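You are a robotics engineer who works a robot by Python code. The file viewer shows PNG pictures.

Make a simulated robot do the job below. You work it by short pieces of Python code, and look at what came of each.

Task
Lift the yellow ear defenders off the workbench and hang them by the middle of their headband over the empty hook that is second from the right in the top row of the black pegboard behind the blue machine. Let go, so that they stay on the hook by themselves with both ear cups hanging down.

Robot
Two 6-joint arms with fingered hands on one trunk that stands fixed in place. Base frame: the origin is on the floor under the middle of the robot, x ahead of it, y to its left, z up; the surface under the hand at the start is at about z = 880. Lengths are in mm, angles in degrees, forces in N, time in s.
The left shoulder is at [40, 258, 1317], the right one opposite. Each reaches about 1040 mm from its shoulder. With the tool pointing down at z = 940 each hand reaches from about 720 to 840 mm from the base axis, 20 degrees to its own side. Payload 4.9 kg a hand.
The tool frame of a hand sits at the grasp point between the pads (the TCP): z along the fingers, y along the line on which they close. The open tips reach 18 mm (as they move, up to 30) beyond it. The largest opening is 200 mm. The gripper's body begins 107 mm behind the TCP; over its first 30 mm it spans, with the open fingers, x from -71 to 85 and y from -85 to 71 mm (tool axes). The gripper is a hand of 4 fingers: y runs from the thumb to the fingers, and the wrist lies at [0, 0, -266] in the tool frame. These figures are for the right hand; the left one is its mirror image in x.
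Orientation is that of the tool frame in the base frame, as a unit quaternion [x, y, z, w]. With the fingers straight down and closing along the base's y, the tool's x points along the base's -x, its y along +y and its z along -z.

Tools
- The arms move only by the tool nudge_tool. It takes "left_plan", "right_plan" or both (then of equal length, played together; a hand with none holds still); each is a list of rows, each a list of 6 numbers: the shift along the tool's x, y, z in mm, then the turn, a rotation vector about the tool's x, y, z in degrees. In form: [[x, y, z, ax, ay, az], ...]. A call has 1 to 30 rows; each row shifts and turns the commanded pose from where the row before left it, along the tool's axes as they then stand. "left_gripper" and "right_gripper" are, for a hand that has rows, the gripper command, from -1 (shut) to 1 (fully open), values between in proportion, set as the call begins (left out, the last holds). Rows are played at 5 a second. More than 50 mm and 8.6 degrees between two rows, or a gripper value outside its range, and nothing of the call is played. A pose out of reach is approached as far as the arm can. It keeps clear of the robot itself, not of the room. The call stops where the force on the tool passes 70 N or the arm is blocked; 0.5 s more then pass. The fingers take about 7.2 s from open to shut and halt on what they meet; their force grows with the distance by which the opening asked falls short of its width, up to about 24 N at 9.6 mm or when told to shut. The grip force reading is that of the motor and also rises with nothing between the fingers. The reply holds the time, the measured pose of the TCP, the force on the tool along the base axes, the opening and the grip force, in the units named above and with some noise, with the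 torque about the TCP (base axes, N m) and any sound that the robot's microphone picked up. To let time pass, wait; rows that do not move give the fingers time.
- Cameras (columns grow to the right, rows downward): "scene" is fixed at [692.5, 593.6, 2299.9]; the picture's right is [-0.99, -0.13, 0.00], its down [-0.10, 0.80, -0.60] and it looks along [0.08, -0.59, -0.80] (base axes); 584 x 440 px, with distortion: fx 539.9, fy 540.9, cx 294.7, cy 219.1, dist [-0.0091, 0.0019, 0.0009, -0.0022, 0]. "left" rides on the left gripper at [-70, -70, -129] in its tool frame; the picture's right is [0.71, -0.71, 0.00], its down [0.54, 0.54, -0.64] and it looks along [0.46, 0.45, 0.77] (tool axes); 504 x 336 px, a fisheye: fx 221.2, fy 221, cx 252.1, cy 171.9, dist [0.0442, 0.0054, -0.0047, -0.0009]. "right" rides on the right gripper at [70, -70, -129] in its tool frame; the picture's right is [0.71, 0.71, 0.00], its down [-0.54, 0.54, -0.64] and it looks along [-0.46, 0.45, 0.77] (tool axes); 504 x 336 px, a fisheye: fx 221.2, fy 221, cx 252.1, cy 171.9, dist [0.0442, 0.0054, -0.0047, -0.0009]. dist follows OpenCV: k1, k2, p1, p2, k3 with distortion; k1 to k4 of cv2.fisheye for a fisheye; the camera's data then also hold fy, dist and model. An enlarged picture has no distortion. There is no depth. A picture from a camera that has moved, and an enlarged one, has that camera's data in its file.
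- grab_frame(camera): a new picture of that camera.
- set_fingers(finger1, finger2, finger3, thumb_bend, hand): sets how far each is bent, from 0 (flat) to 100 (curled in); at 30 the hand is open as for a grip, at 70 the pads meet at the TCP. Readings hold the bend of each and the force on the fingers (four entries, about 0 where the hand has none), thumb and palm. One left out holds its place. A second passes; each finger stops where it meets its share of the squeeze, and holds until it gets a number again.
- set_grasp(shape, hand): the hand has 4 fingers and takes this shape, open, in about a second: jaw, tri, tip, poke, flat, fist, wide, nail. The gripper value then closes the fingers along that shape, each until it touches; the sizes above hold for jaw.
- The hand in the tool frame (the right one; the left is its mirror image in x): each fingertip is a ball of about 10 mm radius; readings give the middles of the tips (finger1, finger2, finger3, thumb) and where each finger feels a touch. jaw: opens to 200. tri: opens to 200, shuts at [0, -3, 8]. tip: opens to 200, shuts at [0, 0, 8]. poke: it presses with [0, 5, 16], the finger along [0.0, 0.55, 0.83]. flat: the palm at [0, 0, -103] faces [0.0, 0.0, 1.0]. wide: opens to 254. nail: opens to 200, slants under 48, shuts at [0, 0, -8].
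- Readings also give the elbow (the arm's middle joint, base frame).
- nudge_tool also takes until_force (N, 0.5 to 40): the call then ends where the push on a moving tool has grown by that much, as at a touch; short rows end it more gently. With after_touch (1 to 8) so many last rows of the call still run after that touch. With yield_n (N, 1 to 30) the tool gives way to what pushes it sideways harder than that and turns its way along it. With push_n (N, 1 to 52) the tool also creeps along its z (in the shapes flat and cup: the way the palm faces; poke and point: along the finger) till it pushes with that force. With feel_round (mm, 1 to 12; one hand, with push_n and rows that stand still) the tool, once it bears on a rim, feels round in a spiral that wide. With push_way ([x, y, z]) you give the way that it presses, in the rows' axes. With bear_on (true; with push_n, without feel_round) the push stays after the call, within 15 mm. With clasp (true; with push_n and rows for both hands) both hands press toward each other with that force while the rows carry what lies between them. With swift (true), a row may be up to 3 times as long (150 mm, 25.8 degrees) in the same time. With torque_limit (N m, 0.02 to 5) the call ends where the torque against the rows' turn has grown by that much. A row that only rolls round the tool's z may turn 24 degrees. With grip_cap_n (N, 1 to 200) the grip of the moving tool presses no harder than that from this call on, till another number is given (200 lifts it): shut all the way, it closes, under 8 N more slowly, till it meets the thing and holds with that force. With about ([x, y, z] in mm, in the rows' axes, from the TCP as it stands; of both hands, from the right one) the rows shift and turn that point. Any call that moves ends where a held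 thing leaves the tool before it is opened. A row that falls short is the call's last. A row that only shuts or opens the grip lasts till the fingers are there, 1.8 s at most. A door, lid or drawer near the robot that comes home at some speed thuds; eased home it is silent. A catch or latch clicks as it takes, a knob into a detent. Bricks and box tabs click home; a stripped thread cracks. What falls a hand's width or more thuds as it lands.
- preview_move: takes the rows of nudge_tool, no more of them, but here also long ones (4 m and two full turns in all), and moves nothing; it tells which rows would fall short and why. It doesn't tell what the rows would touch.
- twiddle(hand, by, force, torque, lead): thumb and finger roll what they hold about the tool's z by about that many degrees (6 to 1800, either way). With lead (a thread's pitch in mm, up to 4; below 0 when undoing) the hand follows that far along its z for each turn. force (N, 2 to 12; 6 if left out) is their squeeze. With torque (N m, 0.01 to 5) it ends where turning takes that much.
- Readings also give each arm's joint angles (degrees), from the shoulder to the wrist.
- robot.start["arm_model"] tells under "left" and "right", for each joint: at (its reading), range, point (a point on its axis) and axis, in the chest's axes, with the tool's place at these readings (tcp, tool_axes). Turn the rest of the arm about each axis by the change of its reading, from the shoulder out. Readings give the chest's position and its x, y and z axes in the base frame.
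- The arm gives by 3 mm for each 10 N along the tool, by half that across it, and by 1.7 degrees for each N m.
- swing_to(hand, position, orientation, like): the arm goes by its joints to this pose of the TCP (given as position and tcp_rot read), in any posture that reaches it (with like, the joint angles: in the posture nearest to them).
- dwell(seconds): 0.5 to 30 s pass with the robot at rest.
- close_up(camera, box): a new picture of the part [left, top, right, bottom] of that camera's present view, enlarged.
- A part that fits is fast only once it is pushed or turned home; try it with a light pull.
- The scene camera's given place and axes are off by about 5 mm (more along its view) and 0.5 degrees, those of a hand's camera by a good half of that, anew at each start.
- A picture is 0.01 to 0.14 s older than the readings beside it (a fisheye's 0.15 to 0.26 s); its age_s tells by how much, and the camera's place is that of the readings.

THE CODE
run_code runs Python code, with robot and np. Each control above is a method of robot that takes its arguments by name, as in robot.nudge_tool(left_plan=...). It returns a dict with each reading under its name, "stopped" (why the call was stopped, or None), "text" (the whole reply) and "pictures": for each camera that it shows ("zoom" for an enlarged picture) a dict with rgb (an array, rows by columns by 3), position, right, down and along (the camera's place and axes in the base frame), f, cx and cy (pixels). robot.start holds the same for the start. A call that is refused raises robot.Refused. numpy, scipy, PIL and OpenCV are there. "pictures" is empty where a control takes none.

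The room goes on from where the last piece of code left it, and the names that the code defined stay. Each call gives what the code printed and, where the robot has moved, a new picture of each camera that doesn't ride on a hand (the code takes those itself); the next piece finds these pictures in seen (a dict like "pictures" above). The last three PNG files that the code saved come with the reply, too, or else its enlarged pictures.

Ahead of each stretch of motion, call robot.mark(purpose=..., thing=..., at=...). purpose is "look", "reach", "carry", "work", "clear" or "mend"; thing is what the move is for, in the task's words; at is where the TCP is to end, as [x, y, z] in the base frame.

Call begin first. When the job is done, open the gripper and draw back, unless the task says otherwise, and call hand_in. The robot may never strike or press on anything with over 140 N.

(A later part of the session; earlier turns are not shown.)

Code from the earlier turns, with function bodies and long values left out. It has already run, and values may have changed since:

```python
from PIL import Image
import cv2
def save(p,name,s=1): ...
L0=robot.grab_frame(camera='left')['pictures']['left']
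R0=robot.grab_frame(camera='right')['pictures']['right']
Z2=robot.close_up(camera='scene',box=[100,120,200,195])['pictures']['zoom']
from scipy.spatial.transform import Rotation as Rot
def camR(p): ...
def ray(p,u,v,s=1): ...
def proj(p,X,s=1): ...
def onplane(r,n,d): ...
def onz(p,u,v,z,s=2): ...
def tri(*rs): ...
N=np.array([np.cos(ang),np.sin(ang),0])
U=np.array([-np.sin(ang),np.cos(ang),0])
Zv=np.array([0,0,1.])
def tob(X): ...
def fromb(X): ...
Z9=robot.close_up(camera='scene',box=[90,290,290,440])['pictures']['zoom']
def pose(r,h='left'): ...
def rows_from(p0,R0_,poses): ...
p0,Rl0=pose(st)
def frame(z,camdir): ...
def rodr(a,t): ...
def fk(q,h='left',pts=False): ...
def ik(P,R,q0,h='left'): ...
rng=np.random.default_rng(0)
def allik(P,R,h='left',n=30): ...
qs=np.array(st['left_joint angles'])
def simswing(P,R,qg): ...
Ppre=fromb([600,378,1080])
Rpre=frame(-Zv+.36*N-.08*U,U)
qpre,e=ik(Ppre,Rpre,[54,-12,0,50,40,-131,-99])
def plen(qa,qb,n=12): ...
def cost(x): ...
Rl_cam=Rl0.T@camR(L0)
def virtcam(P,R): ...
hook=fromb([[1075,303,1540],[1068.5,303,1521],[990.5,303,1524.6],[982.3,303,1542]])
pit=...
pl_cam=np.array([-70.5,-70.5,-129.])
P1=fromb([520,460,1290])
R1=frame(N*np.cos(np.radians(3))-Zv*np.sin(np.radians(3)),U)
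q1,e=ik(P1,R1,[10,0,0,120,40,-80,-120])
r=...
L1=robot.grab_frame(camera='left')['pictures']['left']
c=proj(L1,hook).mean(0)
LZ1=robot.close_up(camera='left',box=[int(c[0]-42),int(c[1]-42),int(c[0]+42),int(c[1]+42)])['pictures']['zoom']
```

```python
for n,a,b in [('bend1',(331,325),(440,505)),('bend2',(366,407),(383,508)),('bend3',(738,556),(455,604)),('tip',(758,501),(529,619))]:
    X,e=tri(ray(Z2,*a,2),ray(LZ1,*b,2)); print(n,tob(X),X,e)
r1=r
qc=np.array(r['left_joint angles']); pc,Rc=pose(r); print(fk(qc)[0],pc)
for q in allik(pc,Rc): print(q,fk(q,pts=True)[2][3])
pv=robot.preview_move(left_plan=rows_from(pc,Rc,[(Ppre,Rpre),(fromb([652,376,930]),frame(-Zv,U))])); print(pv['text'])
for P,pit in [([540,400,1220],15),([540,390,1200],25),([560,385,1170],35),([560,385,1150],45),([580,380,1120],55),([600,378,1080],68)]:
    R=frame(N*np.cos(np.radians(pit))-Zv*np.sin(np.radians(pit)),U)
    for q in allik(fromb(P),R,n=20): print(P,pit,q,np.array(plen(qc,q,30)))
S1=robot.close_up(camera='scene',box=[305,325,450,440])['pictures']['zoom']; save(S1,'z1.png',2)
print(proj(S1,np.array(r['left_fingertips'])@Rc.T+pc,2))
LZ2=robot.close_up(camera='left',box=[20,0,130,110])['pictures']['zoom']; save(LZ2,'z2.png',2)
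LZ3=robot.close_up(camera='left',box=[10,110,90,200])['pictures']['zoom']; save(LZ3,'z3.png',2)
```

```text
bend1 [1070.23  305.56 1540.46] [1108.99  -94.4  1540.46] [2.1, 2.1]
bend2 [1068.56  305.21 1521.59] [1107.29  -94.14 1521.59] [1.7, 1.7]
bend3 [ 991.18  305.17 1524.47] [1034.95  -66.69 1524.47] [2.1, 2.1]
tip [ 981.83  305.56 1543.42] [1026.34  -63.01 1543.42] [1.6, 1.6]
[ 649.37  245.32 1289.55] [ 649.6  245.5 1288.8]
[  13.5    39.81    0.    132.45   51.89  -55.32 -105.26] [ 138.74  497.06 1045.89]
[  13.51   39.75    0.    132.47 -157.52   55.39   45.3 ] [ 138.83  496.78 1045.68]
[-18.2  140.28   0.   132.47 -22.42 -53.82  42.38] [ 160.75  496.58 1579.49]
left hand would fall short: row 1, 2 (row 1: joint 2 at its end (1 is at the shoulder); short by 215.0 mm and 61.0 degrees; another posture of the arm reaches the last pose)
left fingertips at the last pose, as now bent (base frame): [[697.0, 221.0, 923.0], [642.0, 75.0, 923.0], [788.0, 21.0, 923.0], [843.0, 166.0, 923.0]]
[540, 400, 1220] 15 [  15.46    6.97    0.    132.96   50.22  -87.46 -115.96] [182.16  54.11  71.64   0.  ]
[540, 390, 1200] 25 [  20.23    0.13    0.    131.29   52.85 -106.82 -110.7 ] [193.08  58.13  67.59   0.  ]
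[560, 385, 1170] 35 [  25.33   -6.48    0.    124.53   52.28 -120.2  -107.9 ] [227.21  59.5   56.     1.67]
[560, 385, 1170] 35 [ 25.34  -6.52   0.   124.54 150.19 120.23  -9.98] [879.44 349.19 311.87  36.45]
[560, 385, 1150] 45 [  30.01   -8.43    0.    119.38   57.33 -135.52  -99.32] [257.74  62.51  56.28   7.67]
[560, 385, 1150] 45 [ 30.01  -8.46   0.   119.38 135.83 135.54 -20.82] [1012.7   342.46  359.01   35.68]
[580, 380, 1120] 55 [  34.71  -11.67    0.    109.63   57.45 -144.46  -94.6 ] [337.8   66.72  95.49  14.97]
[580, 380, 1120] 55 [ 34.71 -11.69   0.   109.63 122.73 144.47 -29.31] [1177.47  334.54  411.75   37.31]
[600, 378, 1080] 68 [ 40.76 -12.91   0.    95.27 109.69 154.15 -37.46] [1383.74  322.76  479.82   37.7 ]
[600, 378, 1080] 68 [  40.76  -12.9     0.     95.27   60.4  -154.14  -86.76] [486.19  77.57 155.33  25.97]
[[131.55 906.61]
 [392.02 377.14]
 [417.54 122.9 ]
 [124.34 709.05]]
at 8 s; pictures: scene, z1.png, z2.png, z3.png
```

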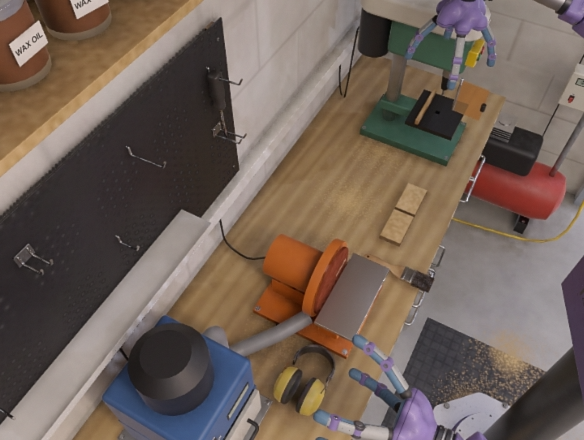

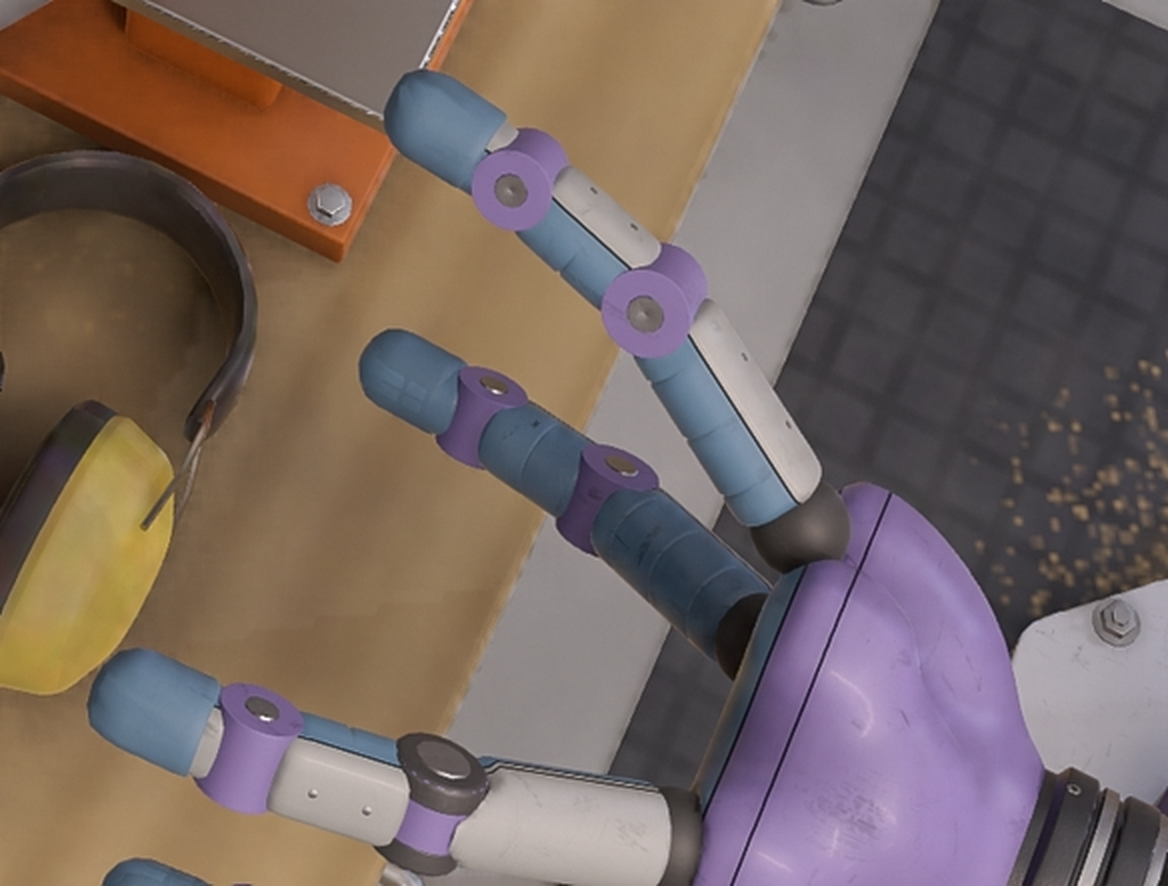

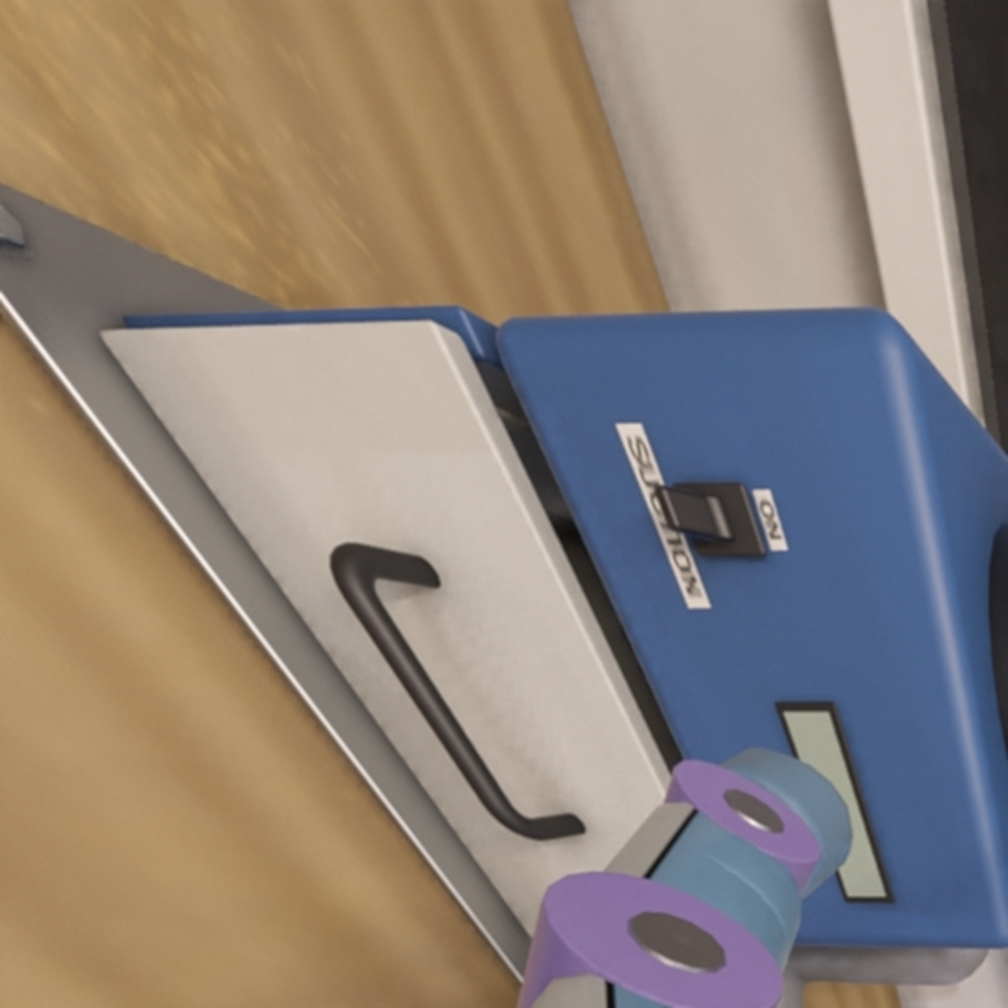

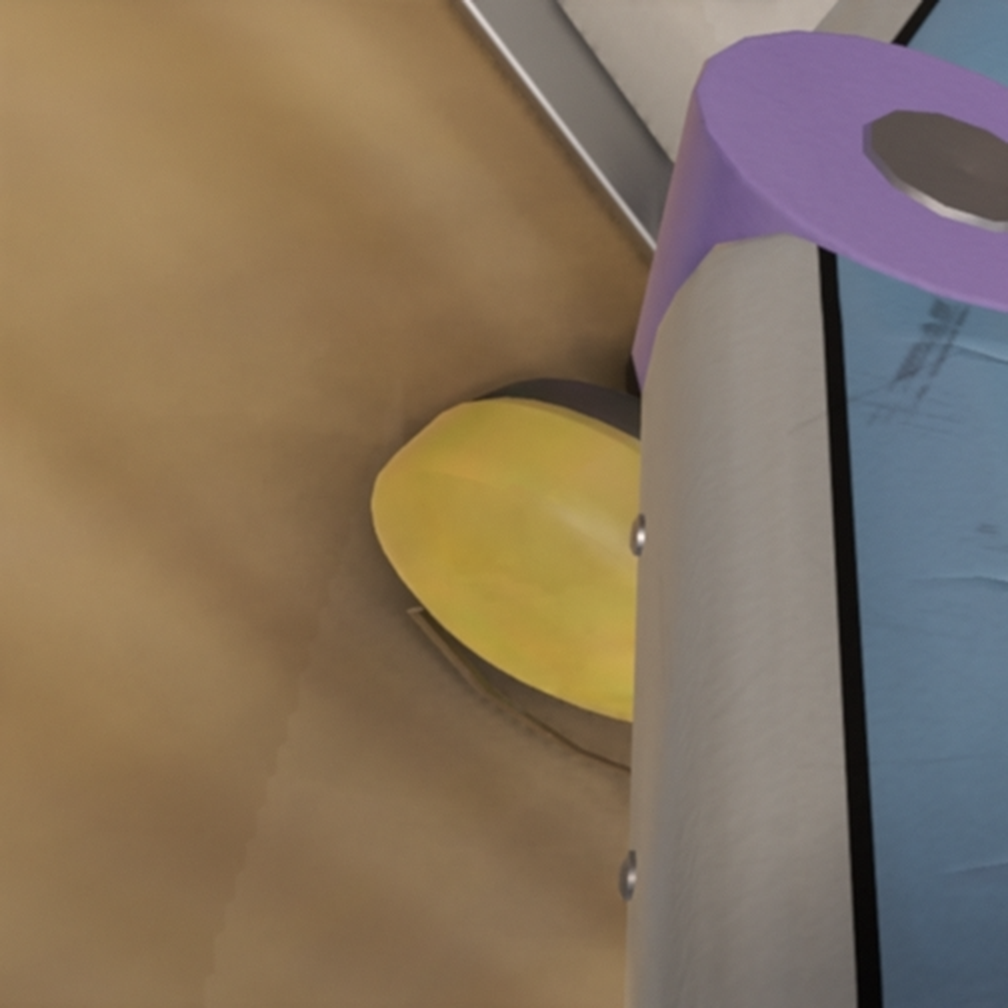

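```python
ear=fromb([[652,376,920],[590,376,920],[714,376,920],[650,240,900],[720,453,1022]])
def Rpy(pit,yaw):
    h=N*np.cos(np.radians(yaw))+U*np.sin(np.radians(yaw))
    return frame(h*np.cos(np.radians(pit))-Zv*np.sin(np.radians(pit)),U)
for P,pit,yaw in [([545,410,1190],30,-5),([545,410,1180],35,-10),([550,410,1160],35,-12),([550,410,1160],40,-15),([550,405,1150],30,-10)]:
    R=Rpy(pit,yaw)
    print(P,pit,yaw,proj(virtcam(fromb(P),R),ear,2).round(0).tolist())
    for q in allik(fromb(P),R,n=25): print('    ',q,np.array(plen(qc,q,30)))
    print('    other',ik(fromb(P),R,[25,0,0,125,160,120,-10]))
for n,a,b in [('label a',(922,540),(891,903)),('label b',(810,765),(777,703)),('handle',(920,765),(582,824))]:
    X,e=tri(ray(Z9,*a,2),ray(LZ2,*b,2)); print(n,tob(X),e)
```

```text
[545, 410, 1190] 30 -5 [[300.0, 182.0], [243.0, 214.0], [350.0, 157.0], [320.0, 296.0], [430.0, 80.0]]
     [  24.37   11.06    0.    125.95   66.44 -109.27 -103.99] [187.56  51.6   59.22   0.34]
    other (array([ 25.66,   3.77,   0.  , 126.48, 164.  , 116.27,  -1.22]), np.float64(17.75870648244065))
[545, 410, 1180] 35 -10 [[332.0, 157.0], [273.0, 189.0], [384.0, 132.0], [349.0, 271.0], [468.0, 59.0]]
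     [  27.5    13.2     0.    122.17   75.5  -115.86  -99.71] [192.71  50.74  53.41   0.67]
    other (array([ 29.17,   5.83,   0.  , 122.68, 164.  , 124.62,  -4.71]), np.float64(20.780258642459106))
[550, 410, 1160] 35 -12 [[341.0, 156.0], [279.0, 191.0], [394.0, 129.0], [358.0, 271.0], [486.0, 55.0]]
     [  25.62   13.91    0.    120.58   75.23 -111.7  -103.3 ] [205.12  48.99  50.39   0.  ]
    other (array([ 27.77,   4.45,   0.  , 121.46, 164.  , 122.94,  -5.44]), np.float64(28.392815388379965))
[550, 410, 1160] 40 -15 [[367.0, 141.0], [304.0, 172.0], [423.0, 116.0], [380.0, 255.0], [515.0, 47.0]]
     [  29.84   12.87    0.    117.29   81.6  -121.96  -97.11] [212.51  52.08  52.76   0.48]
    other (array([ 31.54,   6.86,   0.  , 117.65, 164.  , 130.44,  -8.3 ]), np.float64(20.263129105432178))
[550, 405, 1150] 30 -10 [[321.0, 167.0], [260.0, 205.0], [373.0, 138.0], [341.0, 286.0], [469.0, 57.0]]
     [  20.1    13.71    0.    123.36   68.46 -100.73 -110.19] [208.74  46.89  51.88   0.  ]
    other (array([ 22.41,   0.58,   0.  , 124.9 , 164.  , 113.88,  -3.45]), np.float64(35.63190003303857))
label a [ 732.23  473.61 1110.2 ] [2.4, 2.4]
label b [ 729.9   561.07 1086.52] [2.9, 2.9]
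handle [720.28 513.51 962.05] [1.7, 1.7]
at 8 s; pictures: none, as the robot has not moved
```

```python
P2=fromb([550,410,1160]); R2=Rpy(35,-12)
q2,e=ik(P2,R2,[25,13,0,120,75,-111,-103])
robot.mark(purpose='reach',thing='yellow ear defenders',at=[743,121,928])
r=robot.swing_to(hand='left',position=[float(v) for v in P2],orientation=[float(v) for v in Rot.from_matrix(R2).as_quat()],like=[float(v) for v in q2])
def show(r):
    print('stopped',r['stopped'])
    print('\n'.join(l for l in r['text'].split('\n') if not l.startswith(('right_','chest'))))
    print('bench',tob(r['left_position']))
show(r)
L2=robot.grab_frame(camera='left')['pictures']['left']; save(L2,'l.png',2)
LZ4=robot.close_up(camera='left',box=[115,40,225,150])['pictures']['zoom']; save(LZ4,'z1.png',2)
LZ5=robot.close_up(camera='left',box=[180,0,320,100])['pictures']['zoom']; save(LZ5,'z2.png',2)
```

```text
Traceback (most recent call last):
  File "code19", line 5, in <module>
    r=robot.swing_to(hand='left',position=[float(v) for v in P2],orientation=[float(v) for v in Rot.from_matrix(R2).as_quat()],like=[float(v) for v in q2])
Refused: it found no way there; nothing moved
at 8 s; pictures: scene
```

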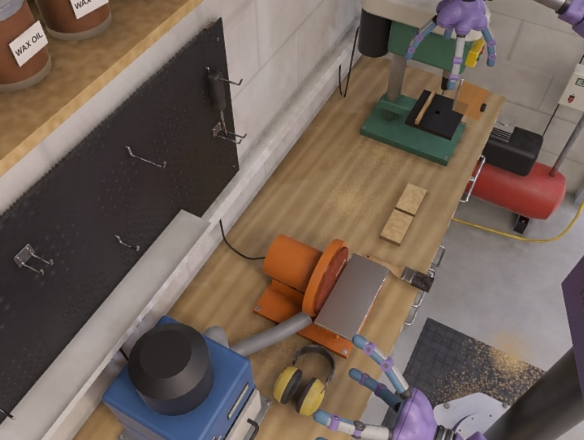

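```python
def show(r):
    print('stopped',r['stopped'])
    print('\n'.join(l for l in r['text'].split('\n') if not l.startswith(('right_','chest'))))
    print('bench',tob(r['left_position']))
for P,pit,yaw in [([550,410,1160],35,-12),([540,400,1220],15,0),([560,385,1170],35,0),([600,378,1080],68,0),([650,400,1250],20,0),([520,560,1290],3,0),([520,600,1200],3,-10)]:
    pv=robot.preview_move(left_plan=rows_from(pc,Rc,[(fromb(P),Rpy(pit,yaw))])); print(P,pit,yaw,pv['text'].split('\n')[0])
print({k:v for k,v in pv.items() if k not in('text','pictures')})
for t in np.linspace(0,1,11):
    T,A,PP=fk(qc+(q2-qc)*t,pts=True); print(round(t,1),tob(T).round(0),tob(A[:,2]),'elbow',PP[3].round(0),'wrist',PP[5].round(0))
Rn=robot.grab_frame(camera='right')['pictures']['right']; save(Rn,'r.png',2)
```

```text
[550, 410, 1160] 35 -12 left hand would fall short: row 1 (row 1: joint 2 at its end (1 is at the shoulder); short by 100.0 mm and 24.0 degrees; another posture of the arm reaches the last pose)
[540, 400, 1220] 15 0 left hand would fall short: row 1 (row 1: joint 2 at its end (1 is at the shoulder); short by 74.0 mm and 9.0 degrees; another posture of the arm reaches the last pose)
[560, 385, 1170] 35 0 left hand would fall short: row 1 (row 1: joint 2 at its end (1 is at the shoulder); short by 127.0 mm and 28.0 degrees; another posture of the arm reaches the last pose)
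[600, 378, 1080] 68 0 left hand would fall short: row 1 (row 1: joint 2 at its end (1 is at the shoulder); short by 217.0 mm and 59.0 degrees; another posture of the arm reaches the last pose)
[650, 400, 1250] 20 0 left hand would fall short: row 1 (row 1: joint 2 at its end (1 is at the shoulder); short by 136.0 mm and 15.0 degrees; another posture of the arm reaches the last pose)
[520, 560, 1290] 3 0 every row is in reach
[520, 600, 1200] 3 -10 every row is in reach
{'stopped': None, 'every row is in reach': '', 'left fingertips at the last pose, as now bent (base frame)': [[741.0, 441.0, 1123.0], [662.0, 307.0, 1124.0], [670.0, 304.0, 1279.0], [749.0, 438.0, 1278.0]]}
0.0 [ 520.  460. 1290.] [ 1.   -0.   -0.05] elbow [ 160.  497. 1580.] wrist [ 402.  340. 1303.]
0.1 [ 510.  453. 1292.] [ 0.99 -0.12 -0.08] elbow [ 125.  554. 1530.] wrist [ 403.  365. 1314.]
0.2 [ 497.  447. 1289.] [ 0.97 -0.22 -0.11] elbow [  98.  596. 1467.] wrist [ 403.  387. 1318.]
0.3 [ 486.  444. 1279.] [ 0.95 -0.29 -0.14] elbow [  79.  623. 1394.] wrist [ 404.  403. 1318.]
0.4 [ 480.  443. 1263.] [ 0.92 -0.33 -0.19] elbow [  73.  631. 1315.] wrist [ 407.  414. 1313.]
0.5 [ 479.  443. 1242.] [ 0.91 -0.35 -0.24] elbow [  78.  622. 1236.] wrist [ 413.  417. 1305.]
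0.6 [ 486.  444. 1219.] [ 0.89 -0.34 -0.3 ] elbow [  95.  595. 1162.] wrist [ 423.  411. 1298.]
0.7 [ 499.  442. 1197.] [ 0.88 -0.31 -0.36] elbow [ 122.  551. 1099.] wrist [ 435.  397. 1293.]
0.8 [ 516.  437. 1178.] [ 0.86 -0.27 -0.43] elbow [ 155.  494. 1050.] wrist [ 449.  374. 1292.]
0.9 [ 534.  427. 1165.] [ 0.84 -0.22 -0.5 ] elbow [ 192.  425. 1018.] wrist [ 464.  344. 1298.]
1.0 [ 550.  410. 1160.] [ 0.8  -0.17 -0.57] elbow [ 226.  348. 1005.] wrist [ 477.  306. 1312.]
at 8 s; pictures: scene, r.png
```

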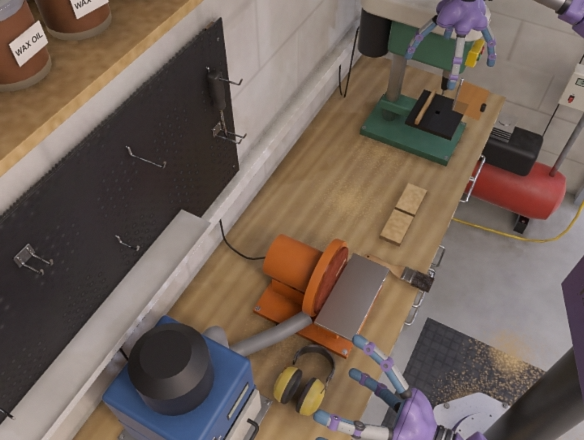

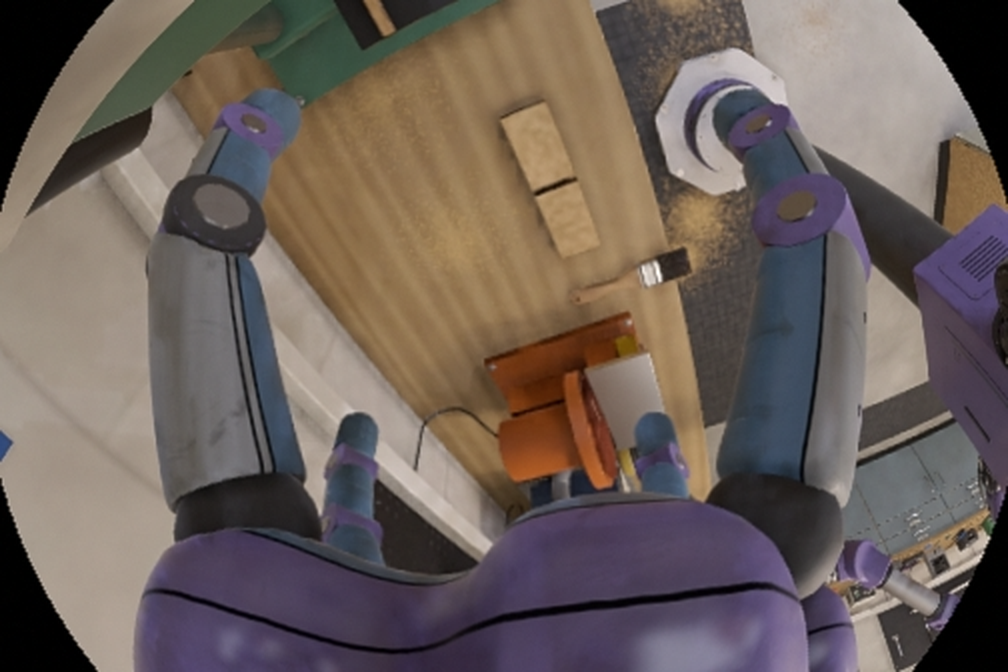

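```python
def jposes(qa,qb,n): return [fk(qa+(qb-qa)*t) for t in np.linspace(0,1,n+1)[1:]]
def orth(A):
    u,_,v=np.linalg.svd(A); return u@v
def pvj(*qq,n=10):
    ps=[];a=qc
    for b in qq:
        b=np.array(b,float); ps+=jposes(a,b,n); a=b
    ps=[(p,orth(A)) for p,A in ps]
    print(qq,'->',robot.preview_move(left_plan=rows_from(pc,Rc,ps))['text'].split('\n')[0])
pvj([-18,140.2,0,132.5,129.3,53.5,-90])
pvj([-18,140.2,0,132.5,129.3,53.5,100],n=20)
pvj([-18,140.2,0,132.5,60,53.5,-166])
pvj([-18,140.2,0,132.5,129.3,-100,-166])
pvj([0,95,0,132.5,129.3,53.5,-166])
pvj([25,14,0,120,129.3,53.5,-166],n=20)
pvj(list(q2.round(1)),n=30)
pvj(list(q2.round(1)),n=8)
```

```text
([-18, 140.2, 0, 132.5, 129.3, 53.5, -90],) -> every row is in reach
([-18, 140.2, 0, 132.5, 129.3, 53.5, 100],) -> every row is in reach
([-18, 140.2, 0, 132.5, 60, 53.5, -166],) -> every row is in reach
([-18, 140.2, 0, 132.5, 129.3, -100, -166],) -> every row is in reach
([0, 95, 0, 132.5, 129.3, 53.5, -166],) -> every row is in reach
([25, 14, 0, 120, 129.3, 53.5, -166],) -> every row is in reach
([np.float64(25.6), np.float64(13.9), np.float64(0.0), np.float64(120.6), np.float64(75.2), np.float64(-111.7), np.float64(-103.3)],) -> every row is in reach
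([np.float64(25.6), np.float64(13.9), np.float64(0.0), np.float64(120.6), np.float64(75.2), np.float64(-111.7), np.float64(-103.3)],) -> left hand would fall short: row 4, 5, 6, 7, 8 (row 4: joint 6 at its end (1 is at the shoulder); short by 9.0 mm and 1.0 degrees; another posture of the arm reaches the last pose)
at 8 s; pictures: scene
```

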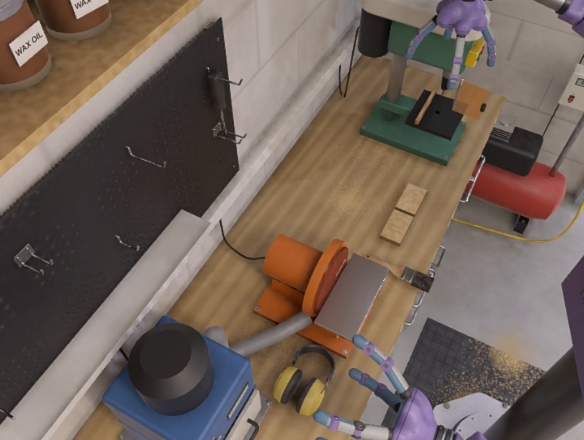

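```python
for a in [(583,322),(670,292),(688,298)]:
    for b in [(940,140),(958,133),(938,232)]:
        print(a,b,tri(ray(L0,*a,2),ray(R0,*b,2)))
im=cv2.resize(L0['rgb'],None,fx=2,fy=2,interpolation=cv2.INTER_CUBIC)
im2=cv2.resize(Rn['rgb'],None,fx=2,fy=2,interpolation=cv2.INTER_CUBIC)
for t in np.linspace(0,1,21):
    T,A,PP=fk(qc+(q2-qc)*t,pts=True)
    u=proj(L0,PP[3],2)[0]; cv2.circle(im,(int(u[0]),int(u[1])),4,(255,0,0),-1)
    u=proj(Rn,PP[3],2)[0]; cv2.circle(im2,(int(u[0]),int(u[1])),3,(255,0,0),-1)
Image.fromarray(im).save('l.png');Image.fromarray(im2).save('r.png')
RZ3=robot.close_up(camera='right',box=[400,180,504,336])['pictures']['zoom']; save(RZ3,'z1.png',2)
```

```text
(583, 322) (940, 140) (array([-1449.92,  1434.88,  -812.6 ]), [106.5, 106.5])
(583, 322) (958, 133) (array([-1422.7 ,  1356.24,  -664.47]), [175.6, 175.6])
(583, 322) (938, 232) (array([-720.33, 1106.64,   66.32]), [5.0, 5.0])
(670, 292) (940, 140) (array([-925.16,  718.76,  -15.27]), [2.2, 2.2])
(670, 292) (958, 133) (array([-969.2 ,  714.14,    6.05]), [45.9, 45.9])
(670, 292) (938, 232) (array([-491.58,  650.84,  463.01]), [47.9, 47.9])
(688, 298) (940, 140) (array([-897.16,  656.7 ,   74.89]), [38.3, 38.3])
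(688, 298) (958, 133) (array([-951.93,  658.99,   81.05]), [7.6, 7.6])
(688, 298) (938, 232) (array([-479.77,  605.05,  518.96]), [72.0, 72.0])
at 8 s; pictures: l.png, r.png, z1.png
```

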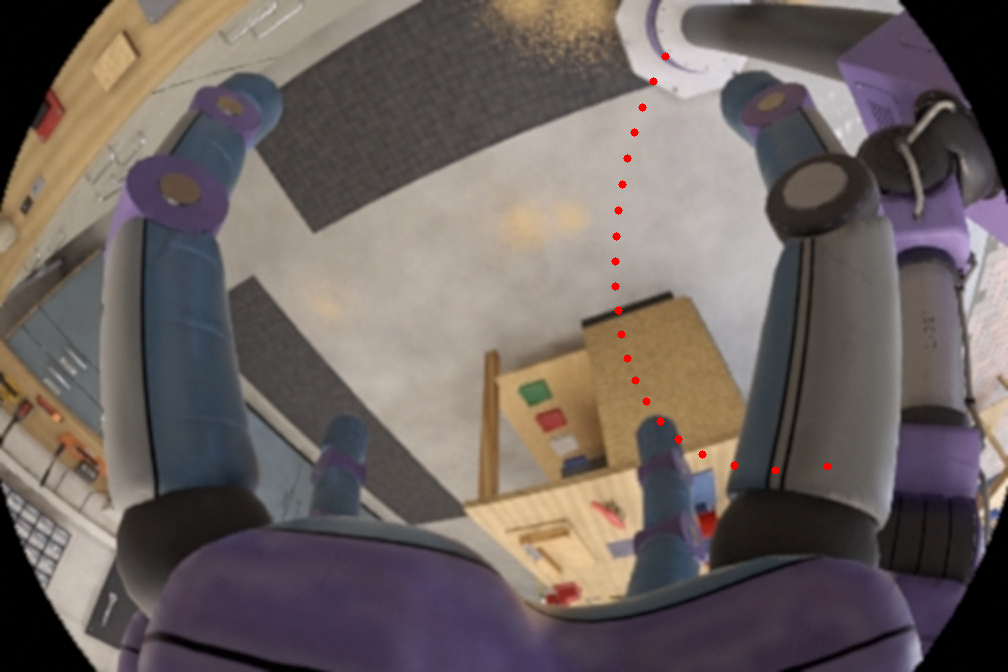

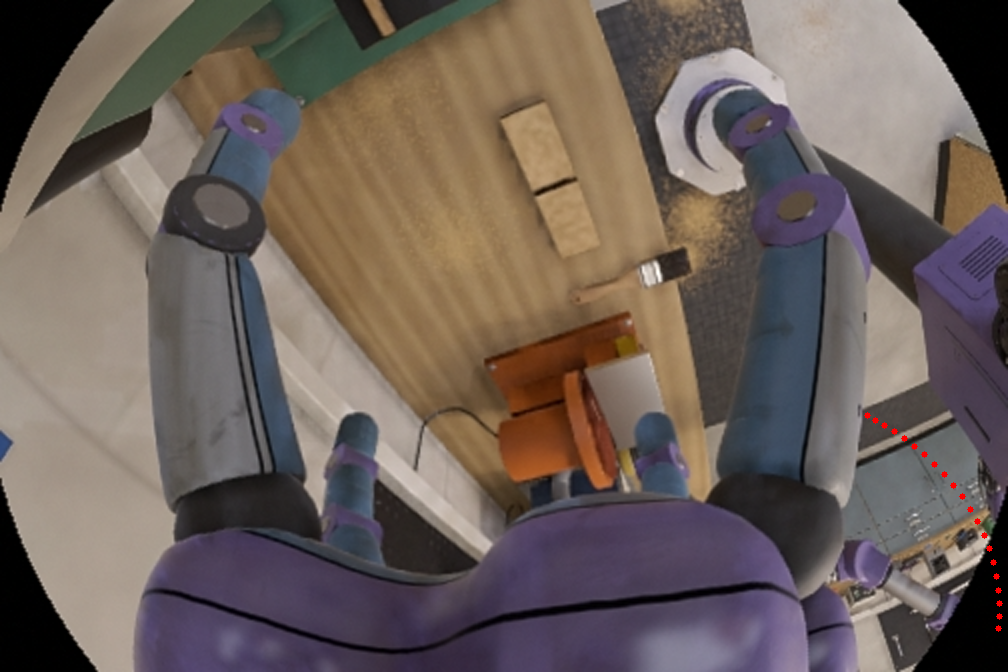

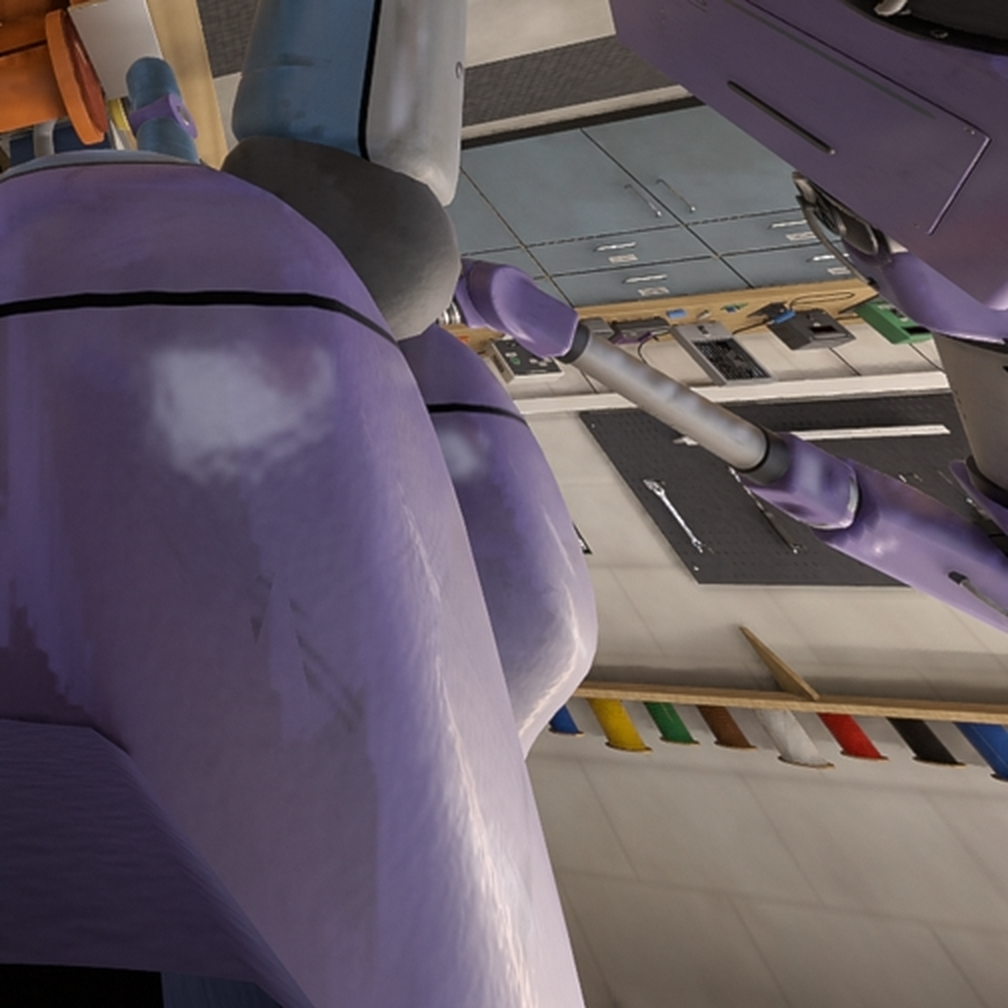

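```python
import time
def mk(qb,n=30,noise=0,dy=0,warp=(1,1,1,1)):
    ps=[]
    for t in np.linspace(0,1,n+1)[1:]:
        tt=np.array([t,t**warp[0],t,t,t**warp[1],t**warp[2],t**warp[3]]); tt[0]=tt[1]
        T,A=fk(qc+(qb-qc)*tt); ps.append((T,orth(A)))
    if noise:
        dp=rng.normal(0,noise,3); dr=Rot.from_rotvec(np.radians(rng.normal(0,noise*.2,3))).as_matrix()
        ps=[(p+dp,dr@A) for p,A in ps]
    return ps
def ok(ps): return robot.preview_move(left_plan=rows_from(pc,Rc,ps))['text'].split('\n')[0]
t0=time.time()
for i in range(6): print(ok(mk(q2,noise=1))[-170:])
for n in (12,16,20,25): print(n,ok(mk(q2,n=n))[-170:])
print(time.time()-t0)
```

```text
every row is in reach
every row is in reach
 20, 21, 22, 23, 24, 25, 26, 27, 28 (row 11: joint 6 at its end (1 is at the shoulder); short by 7.0 mm and 1.0 degrees; another posture of the arm reaches the last pose)
every row is in reach
every row is in reach
 19, 20, 21, 22, 23, 24, 25, 26, 27 (row 11: joint 6 at its end (1 is at the shoulder); short by 6.0 mm and 1.0 degrees; another posture of the arm reaches the last pose)
12 ll short: row 6, 7, 8, 9, 10, 11, 12 (row 6: joint 6 at its end (1 is at the shoulder); short by 8.0 mm and 1.0 degrees; another posture of the arm reaches the last pose)
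16 : row 9, 10, 11, 12, 13, 14, 15, 16 (row 9: joint 6 at its end (1 is at the shoulder); short by 15.0 mm and 2.0 degrees; another posture of the arm reaches the last pose)
20 every row is in reach
25 every row is in reach
2.184492588043213
at 8 s; pictures: scene
```

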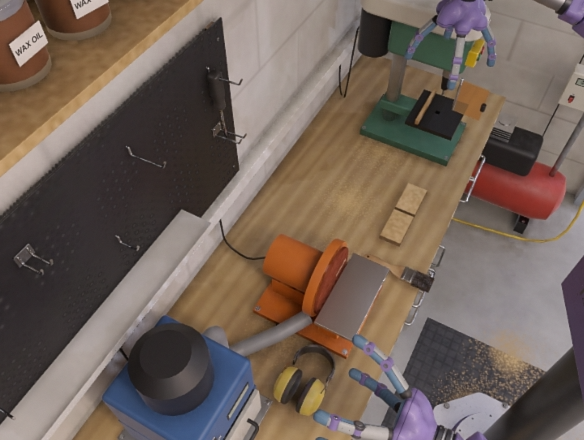

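```python
robot.mark(purpose='reach',thing='yellow ear defenders',at=[743,121,928])
done=False
for P,pit,yaw in [([550,410,1160],35,-12),([545,410,1190],30,-5),([550,405,1150],30,-10),([540,400,1220],15,0),([540,410,1120],35,-15),([550,405,1090],45,-20)]:
    P2=fromb(P); R2=Rpy(pit,yaw); q2,e=ik(P2,R2,[25,13,0,120,75,-111,-103])
    eo=ik(P2,R2,[25,0,0,125,160,120,-10])[1]
    if eo<10: print('skip',P); continue
    for lk in (True,False):
        kw=dict(like=[float(v) for v in q2]) if lk else {}
        t0=time.time()
        try:
            r=robot.swing_to(hand='left',position=[float(v) for v in P2],orientation=[float(v) for v in Rot.from_matrix(R2).as_quat()],**kw); done=True
        except robot.Refused as ex: print(P,lk,ex,round(time.time()-t0,1))
        if done: break
    if done: break
if done:
    print(P,q2); show(r)
    L2=robot.grab_frame(camera='left')['pictures']['left']; save(L2,'l.png',2)
```

```text
[550, 410, 1160] True it found no way there; nothing moved 0.1
[550, 410, 1160] False it found no way there; nothing moved 0.1
[545, 410, 1190] True it found no way there; nothing moved 0.1
[545, 410, 1190] False it found no way there; nothing moved 0.1
[550, 405, 1150] True it found no way there; nothing moved 0.2
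[550, 405, 1150] False it found no way there; nothing moved 0.1
[540, 400, 1220] True it found no way there; nothing moved 0.1
[540, 400, 1220] False it found no way there; nothing moved 0.1
[540, 410, 1120] True it found no way there; nothing moved 0.1
[540, 410, 1120] False it found no way there; nothing moved 0.1
[550, 405, 1090] True it found no way there; nothing moved 0.1
[550, 405, 1090] False it found no way there; nothing moved 0.1
at 8 s; pictures: scene
```

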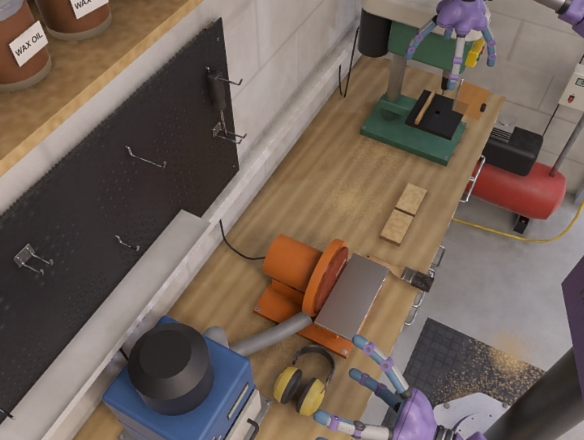

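```python
def handpts(rad=110):
    P=[]
    for d in ([1,0],[0,1],[-1,0],[0,-1]):
        for rr,z in [(rad,10),((rad+55)/2+8,-55),(58,-115)]: P.append([d[0]*rr,d[1]*rr,z,13])
    P.append([-70,-70,-135,28]); P.append([0,0,-140,70]); P.append([0,0,-266,60])
    return np.array(P,float)
boxes={'blue':([720,440,880],[985,665,1165]),'motor':([770,470,1160],[940,640,1330]),'handle':([688,505,950],[722,600,972]),'table':([573,-28,880],[690,223,999]),'guard':([688,-35,880],[735,230,1125]),'bench':([482,-900,0],[1100,2000,880]),'ear':([586,230,880],[718,430,965])}
def clear(T,A,rad=110,skip=()):
    H=handpts(rad); X=tob(H[:,:3]@A.T+T); out={}
    for k,(a,b) in boxes.items():
        if k in skip: continue
        d=np.linalg.norm(np.maximum(0,np.maximum(np.array(a)-X,X-np.array(b))),axis=1)-H[:,3]; out[k]=d.min()
    k=min(out,key=out.get); return round(out[k]),k
for P,pit,yaw,roll in [([600,378,1080],68,0,0),([590,385,1080],60,-15,0),([590,385,1090],60,-25,0),([600,390,1100],55,-20,0),([550,410,1160],35,-12,30),([550,410,1160],35,-12,-30),([550,410,1160],35,-12,55)]:
    R=Rpy(pit,yaw)@Rot.from_euler('z',roll,degrees=True).as_matrix(); q,e=ik(fromb(P),R,[25,13,0,120,75,-111,-103])
    print(P,pit,yaw,roll,q,round(e,1),np.array(plen(qc,q,30)),min(clear(*f) for f in jposes(qc,q,30)),fk(q,pts=True)[2][3])
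```

```text
[600, 378, 1080] 68 0 0 [  40.76  -12.9     0.     95.27   60.4  -154.14  -86.76] 0.0 [486.19  77.57 155.33  25.97] (31, 'blue') [ 302.26  174.82 1062.77]
[590, 385, 1080] 60 -15 0 [  36.65   -5.22    0.    100.97   71.3  -145.88  -89.56] 0.0 [400.31  68.74 117.61   9.17] (39, 'blue') [ 288.1   224.21 1038.35]
[590, 385, 1090] 60 -25 0 [  39.41   -2.04    0.     97.94   83.14 -150.49  -83.08] 0.0 [400.89  71.71 118.11   8.64] (36, 'blue') [ 302.06  244.89 1049.6 ]
[600, 390, 1100] 55 -20 0 [  37.86   -1.2     0.    100.41   75.98 -139.92  -92.07] 0.0 [389.51  64.23 112.46   5.54] (28, 'blue') [ 294.8   250.34 1042.47]
[550, 410, 1160] 35 -12 30 [  25.62   13.91    0.    120.58   75.23 -111.7  -133.3 ] 0.0 [205.12  53.73  50.39   0.  ] (108, 'blue') [ 226.14  347.88 1004.52]
[550, 410, 1160] 35 -12 -30 [  25.63   13.91    0.    120.58   75.23 -111.7   -73.3 ] 0.0 [205.12  61.39  50.39   0.  ] (118, 'blue') [ 226.15  347.88 1004.53]
[550, 410, 1160] 35 -12 55 [  25.62   13.91    0.    120.58   75.23 -111.7  -158.3 ] 0.0 [205.12  67.89  50.39   0.  ] (120, 'ear') [ 226.13  347.88 1004.52]
at 8 s; pictures: none, as the robot has not moved
```

```python
def tryswing(cands):
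    global r,q2,P2,R2
    for P,pit,yaw,roll in cands:
        P2=fromb(P); R2=Rpy(pit,yaw)@Rot.from_euler('z',roll,degrees=True).as_matrix(); q2,e=ik(P2,R2,[25,13,0,120,75,-111,-103])
        try:
            r=robot.swing_to(hand='left',position=[float(v) for v in P2],orientation=[float(v) for v in Rot.from_matrix(R2).as_quat()],like=[float(v) for v in q2])
            print(P,roll,q2); show(r); return True
        except robot.Refused as ex: print(P,roll,ex)
    return False
done=tryswing([([570,385,1080],55,-25,0),([550,410,1160],35,-12,-30),([550,410,1160],35,-12,30),([550,410,1160],35,-12,55)])
if done:
    L2=robot.grab_frame(camera='left')['pictures']['left']; save(L2,'l.png',2)
```

```text
[570, 385, 1080] 0 it found no way there; nothing moved
[550, 410, 1160] -30 it found no way there; nothing moved
[550, 410, 1160] 30 it found no way there; nothing moved
[550, 410, 1160] 55 it found no way there; nothing moved
at 8 s; pictures: scene
```

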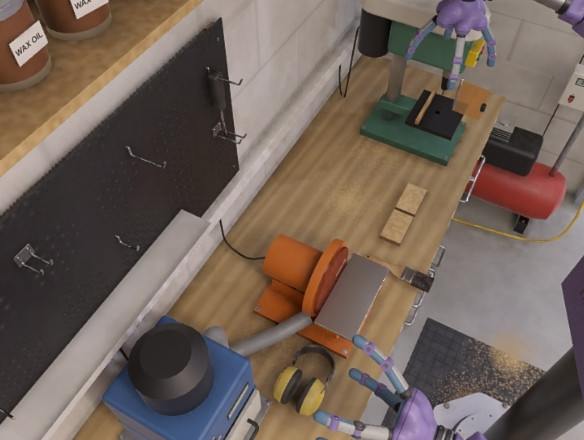

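```python
from scipy.interpolate import PchipInterpolator, CubicSpline
Tm,Am=fk(qc); Am=orth(Am)
def jpath(ts,qq,n):
    f=PchipInterpolator(ts,np.array(qq,float)); return [f(t) for t in np.linspace(0,1,n+1)[1:]]
def test(qq,noise=0.0,verbose=False):
    dq=rng.normal(0,noise,7); dq[2]=0
    T0,A0=fk(qc+dq); ps=[fk(q+dq) for q in qq]; ps=[(p,orth(A)) for p,A in ps]
    t=robot.preview_move(left_plan=rows_from(T0,orth(A0),ps))['text'].split('\n')[0]
    if verbose: print(t)
    if t.startswith('every'): return 'ok'
    import re
    a=re.search(r'row ([\d, ]+)\(',t).group(1).replace(' ','').split(','); j=re.search(r'\(row \d+: (.{8})',t).group(1)
    return f'{a[0]}-{a[-1]} {j}'
q2,e=ik(fromb([550,410,1150]),Rpy(40,-12),[25,13,0,120,75,-111,-103]); print(q2,e)
fam={
'A':([0,.35,.6,1],[qc,[-8,128,0,132,130,-10,-150],[5,90,0,131,115,-60,-135],q2]),
'B':([0,.35,.6,1],[qc,[-8,128,0,132,140,-10,-155],[5,90,0,131,150,-60,-160],q2]),
'C':([0,.45,1],[qc,[0,90,0,130,110,0,-140],q2]),
'D':([0,.3,.55,1],[qc,[-10,125,0,132,120,0,-150],[3,90,0,130,105,-40,-135],q2]),
'E':([0,1],[qc,q2]),
}
for k,(ts,qq) in fam.items():
    for n in (30,20):
        P=jpath(ts,qq,n); print(k,n,test(P),[test(P,.25) for _ in range(8)])
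```

```text
[  28.06   10.95    0.    118.58   76.87 -121.12  -98.73] 5.739033057225186e-13
A 30 ok ['ok', '26-30 joint 6 ', 'ok', '26-30 joint 6 ', '26-30 joint 6 ', 'ok', 'ok', '26-30 joint 6 ']
A 20 17-20 joint 6  ['17-20 joint 6 ', '17-20 joint 6 ', 'ok', 'ok', '17-20 joint 6 ', '17-20 joint 6 ', '17-20 joint 6 ', 'ok']
B 30 ok ['ok', 'ok', 'ok', '17-17 the arm ', '20-22 joint 6 ', 'ok', 'ok', 'ok']
B 20 ok ['ok', '7-15 the arm ', '7-7 the arm ', '14-14 joint 6 ', 'ok', 'ok', '14-14 joint 6 ', 'ok']
C 30 ok ['ok', 'ok', 'ok', 'ok', 'ok', '26-30 joint 2 ', 'ok', 'ok']
C 20 ok ['ok', 'ok', 'ok', 'ok', 'ok', 'ok', 'ok', 'ok']
D 30 ok ['24-30 joint 6 ', '17-17 the arm ', 'ok', 'ok', 'ok', 'ok', 'ok', 'ok']
D 20 16-19 joint 6  ['16-20 joint 6 ', '16-20 joint 6 ', 'ok', '16-19 joint 6 ', '18-20 joint 2 ', '16-20 joint 6 ', '16-20 joint 6 ', 'ok']
E 30 ok ['16-30 joint 6 ', '16-30 joint 6 ', 'ok', '16-30 joint 6 ', '16-30 joint 6 ', 'ok', 'ok', '15-30 joint 6 ']
E 20 ok ['ok', '7-20 the arm ', 'ok', 'ok', '10-20 joint 6 ', 'ok', 'ok', '10-20 joint 6 ']
at 8 s; pictures: scene
```

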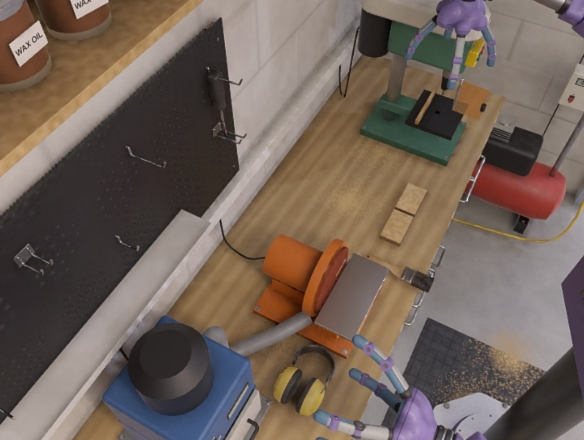

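```python
def pstats(P):
    F=[fk(qc)]+[fk(q) for q in P]; T=np.array([f[0] for f in F])
    dA=[np.degrees(Rot.from_matrix(orth(F[i][1]).T@orth(F[i+1][1])).magnitude()) for i in range(len(F)-1)]
    return round(np.linalg.norm(np.diff(T,axis=0),axis=1).sum()),round(sum(dA)),round(max(dA),1),min(clear(*f) for f in F)
for k,(ts,qq) in fam.items(): print(k,pstats(jpath(ts,qq,30)))
res=[]
for j6 in (10,0,-10,-25,-40):
    for j5,j7 in [(100,-140),(115,-140),(115,-155),(130,-145),(130,-160)]:
        P=jpath([0,.45,1],[qc,[2,90,0,129,j5,j6,j7],q2],26)
        o=[test(P,.25) for _ in range(10)]
        print(j6,j5,j7,pstats(P),sum(x=='ok' for x in o),[x for x in o if x!='ok'][:3])
```

```text
A (407, 89, np.float64(4.7), (94, 'blue'))
B (540, 146, np.float64(11.4), (94, 'blue'))
C (253, 69, np.float64(4.5), (94, 'blue'))
D (323, 65, np.float64(5.3), (94, 'blue'))
E (218, 53, np.float64(2.7), (94, 'blue'))
10 100 -140 (342, 75, np.float64(5.9), (94, 'blue')) 7 ['23-26 joint 2 ', '23-26 joint 2 ', '23-26 joint 2 ']
10 115 -140 (352, 92, np.float64(7.1), (94, 'blue')) 7 ['23-26 joint 2 ', '23-26 joint 2 ', '23-26 joint 2 ']
10 115 -155 (352, 81, np.float64(7.1), (94, 'blue')) 7 ['23-26 joint 2 ', '23-26 joint 2 ', '23-26 joint 2 ']
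10 130 -145 (402, 116, np.float64(8.7), (94, 'blue')) 7 ['14-26 the arm ', '23-26 joint 2 ', '23-26 joint 2 ']
10 130 -160 (402, 101, np.float64(9.0), (94, 'blue')) 8 ['23-26 joint 2 ', '23-26 joint 2 ']
0 100 -140 (288, 63, np.float64(4.6), (94, 'blue')) 3 ['15-15 the arm ', '23-26 joint 2 ', '23-26 joint 2 ']
0 115 -140 (286, 76, np.float64(5.7), (94, 'blue')) 6 ['23-26 joint 2 ', '23-26 joint 2 ', '23-26 joint 2 ']
0 115 -155 (286, 70, np.float64(6.1), (94, 'blue')) 9 ['23-26 joint 2 ']
0 130 -145 (341, 100, np.float64(7.4), (94, 'blue')) 8 ['23-26 joint 2 ', '23-26 joint 2 ']
0 130 -160 (341, 88, np.float64(8.0), (94, 'blue')) 10 []
-10 100 -140 (259, 57, np.float64(3.4), (94, 'blue')) 1 ['15-26 joint 6 ', '15-26 joint 6 ', '15-26 joint 6 ']
-10 115 -140 (240, 64, np.float64(4.4), (94, 'blue')) 10 []
-10 115 -155 (240, 65, np.float64(5.3), (94, 'blue')) 7 ['14-14 joint 6 ', '11-26 the arm ', '14-14 joint 6 ']
-10 130 -145 (295, 88, np.float64(6.4), (94, 'blue')) 9 ['13-13 joint 6 ']
-10 130 -160 (295, 81, np.float64(7.3), (94, 'blue')) 10 []
-25 100 -140 (279, 61, np.float64(4.1), (94, 'blue')) 9 ['18-26 the arm ']
-25 115 -140 (243, 58, np.float64(3.2), (94, 'blue')) 5 ['16-26 joint 6 ', '16-26 joint 6 ', '16-26 joint 6 ']
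-25 115 -155 (243, 71, np.float64(4.7), (94, 'blue')) 4 ['15-26 joint 6 ', '15-26 joint 6 ', '15-26 joint 6 ']
-25 130 -145 (289, 80, np.float64(5.2), (94, 'blue')) 4 ['14-26 joint 6 ', '14-26 joint 6 ', '14-26 joint 6 ']
-25 130 -160 (289, 84, np.float64(6.7), (94, 'blue')) 10 []
-40 100 -140 (354, 78, np.float64(6.0), (94, 'blue')) 6 ['20-25 the arm ', '20-25 the arm ', '20-26 the arm ']
-40 115 -140 (313, 66, np.float64(4.9), (94, 'blue')) 8 ['18-26 joint 6 ', '18-26 joint 6 ']
-40 115 -155 (313, 87, np.float64(5.3), (94, 'blue')) 6 ['7-26 the arm ', '17-26 joint 6 ', '17-26 joint 6 ']
-40 130 -145 (338, 83, np.float64(4.8), (94, 'blue')) 8 ['16-26 joint 6 ', '16-26 joint 6 ']
-40 130 -160 (338, 95, np.float64(6.8), (94, 'blue')) 6 ['15-15 joint 6 ', '15-26 joint 6 ', '15-15 joint 6 ']
at 8 s; pictures: scene
```

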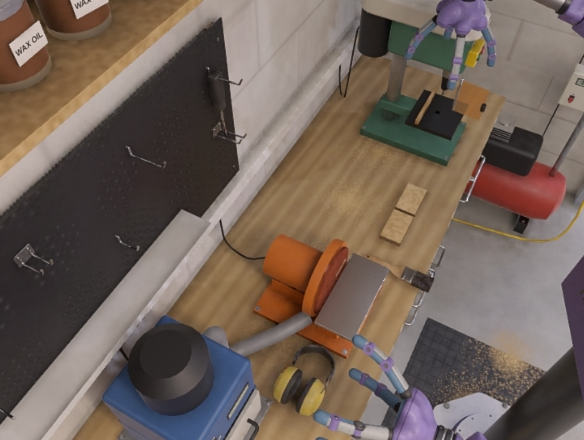

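```python
PJ=jpath([0,.45,1],[qc,[2,90,0,129,130,-10,-160],q2],26)
ps=[(p,orth(A)) for p,A in map(fk,PJ)]
rows=rows_from(Tm,Am,ps)
print(np.linalg.norm(np.array(rows)[:,:3],axis=1).max(),np.linalg.norm(np.array(rows)[:,3:],axis=1).max())
robot.mark(purpose='reach',thing='yellow ear defenders',at=[743,121,928])
r=robot.nudge_tool(left_plan=rows[:17]); show(r); print('want',PJ[16])
q=np.array(r['left_joint angles'])
if r['stopped'] is None and q[1]<85 and q[5]<0:
    r=robot.nudge_tool(left_plan=rows[17:]); show(r); print('want',PJ[-1])
L2=robot.grab_frame(camera='left')['pictures']['left']; save(L2,'l.png',2)
```

```text
21.312425656207633 7.274804693355605
stopped None
time_s: 12.1
left_position: [565.0, 185.6, 1275.8]
left_tcp_rot: [0.514, -0.561, 0.64, 0.105]
left_force: [0.5, 0.6, 0.8]
left_moment: [0.01, -0.04, 0.01]
left_opening: 199.7
left_grasp_force: 0.1
left_shape: jaw
left_bend: [30.0, 30.0, 30.0, 30.0]
left_finger forces: [0.0, 0.0, 0.0, 0.0, 0.0, 0.1]
left_fingertips: [[-109.6, -0.1, 8.2], [-0.5, 109.7, 7.8], [110.0, 0.0, 8.2], [-0.6, -110.4, 7.9]]
left_joint angles: [11.7, 62.6, 0.0, 126.1, 120.3, -46.8, -146.4]
left_elbow: [105.1, 588.8, 1157.3]
left joints allow a turn about the tool's z of: [20.0, -310.0]
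bench [ 462.27  374.14 1275.8 ]
want [  11.45   63.05    0.    126.08  120.68  -46.62 -146.91]
stopped None
time_s: 14.5
left_position: [659.7, 188.8, 1149.2]
left_tcp_rot: [0.743, -0.519, 0.421, -0.017]
left_force: [-0.2, -0.2, -0.6]
left_moment: [-0.02, 0.01, 0.01]
left_opening: 199.7
left_grasp_force: 0.1
left_shape: jaw
left_bend: [30.0, 30.0, 30.0, 30.0]
left_finger forces: [0.1, 0.0, 0.0, 0.0, 0.1, 0.0]
left_fingertips: [[-109.6, -0.1, 8.2], [-0.5, 109.7, 7.8], [110.0, 0.0, 8.2], [-0.6, -110.4, 7.9]]
left_joint angles: [28.1, 10.9, 0.0, 118.6, 76.7, -121.3, -98.5]
left_elbow: [238.3, 325.6, 1009.2]
left joints allow a turn about the tool's z of: [70.0, -270.0]
bench [ 549.66  410.76 1149.2 ]
want [  28.06   10.95    0.    118.58   76.87 -121.12  -98.73]
at 14 s; pictures: scene, l.png
```

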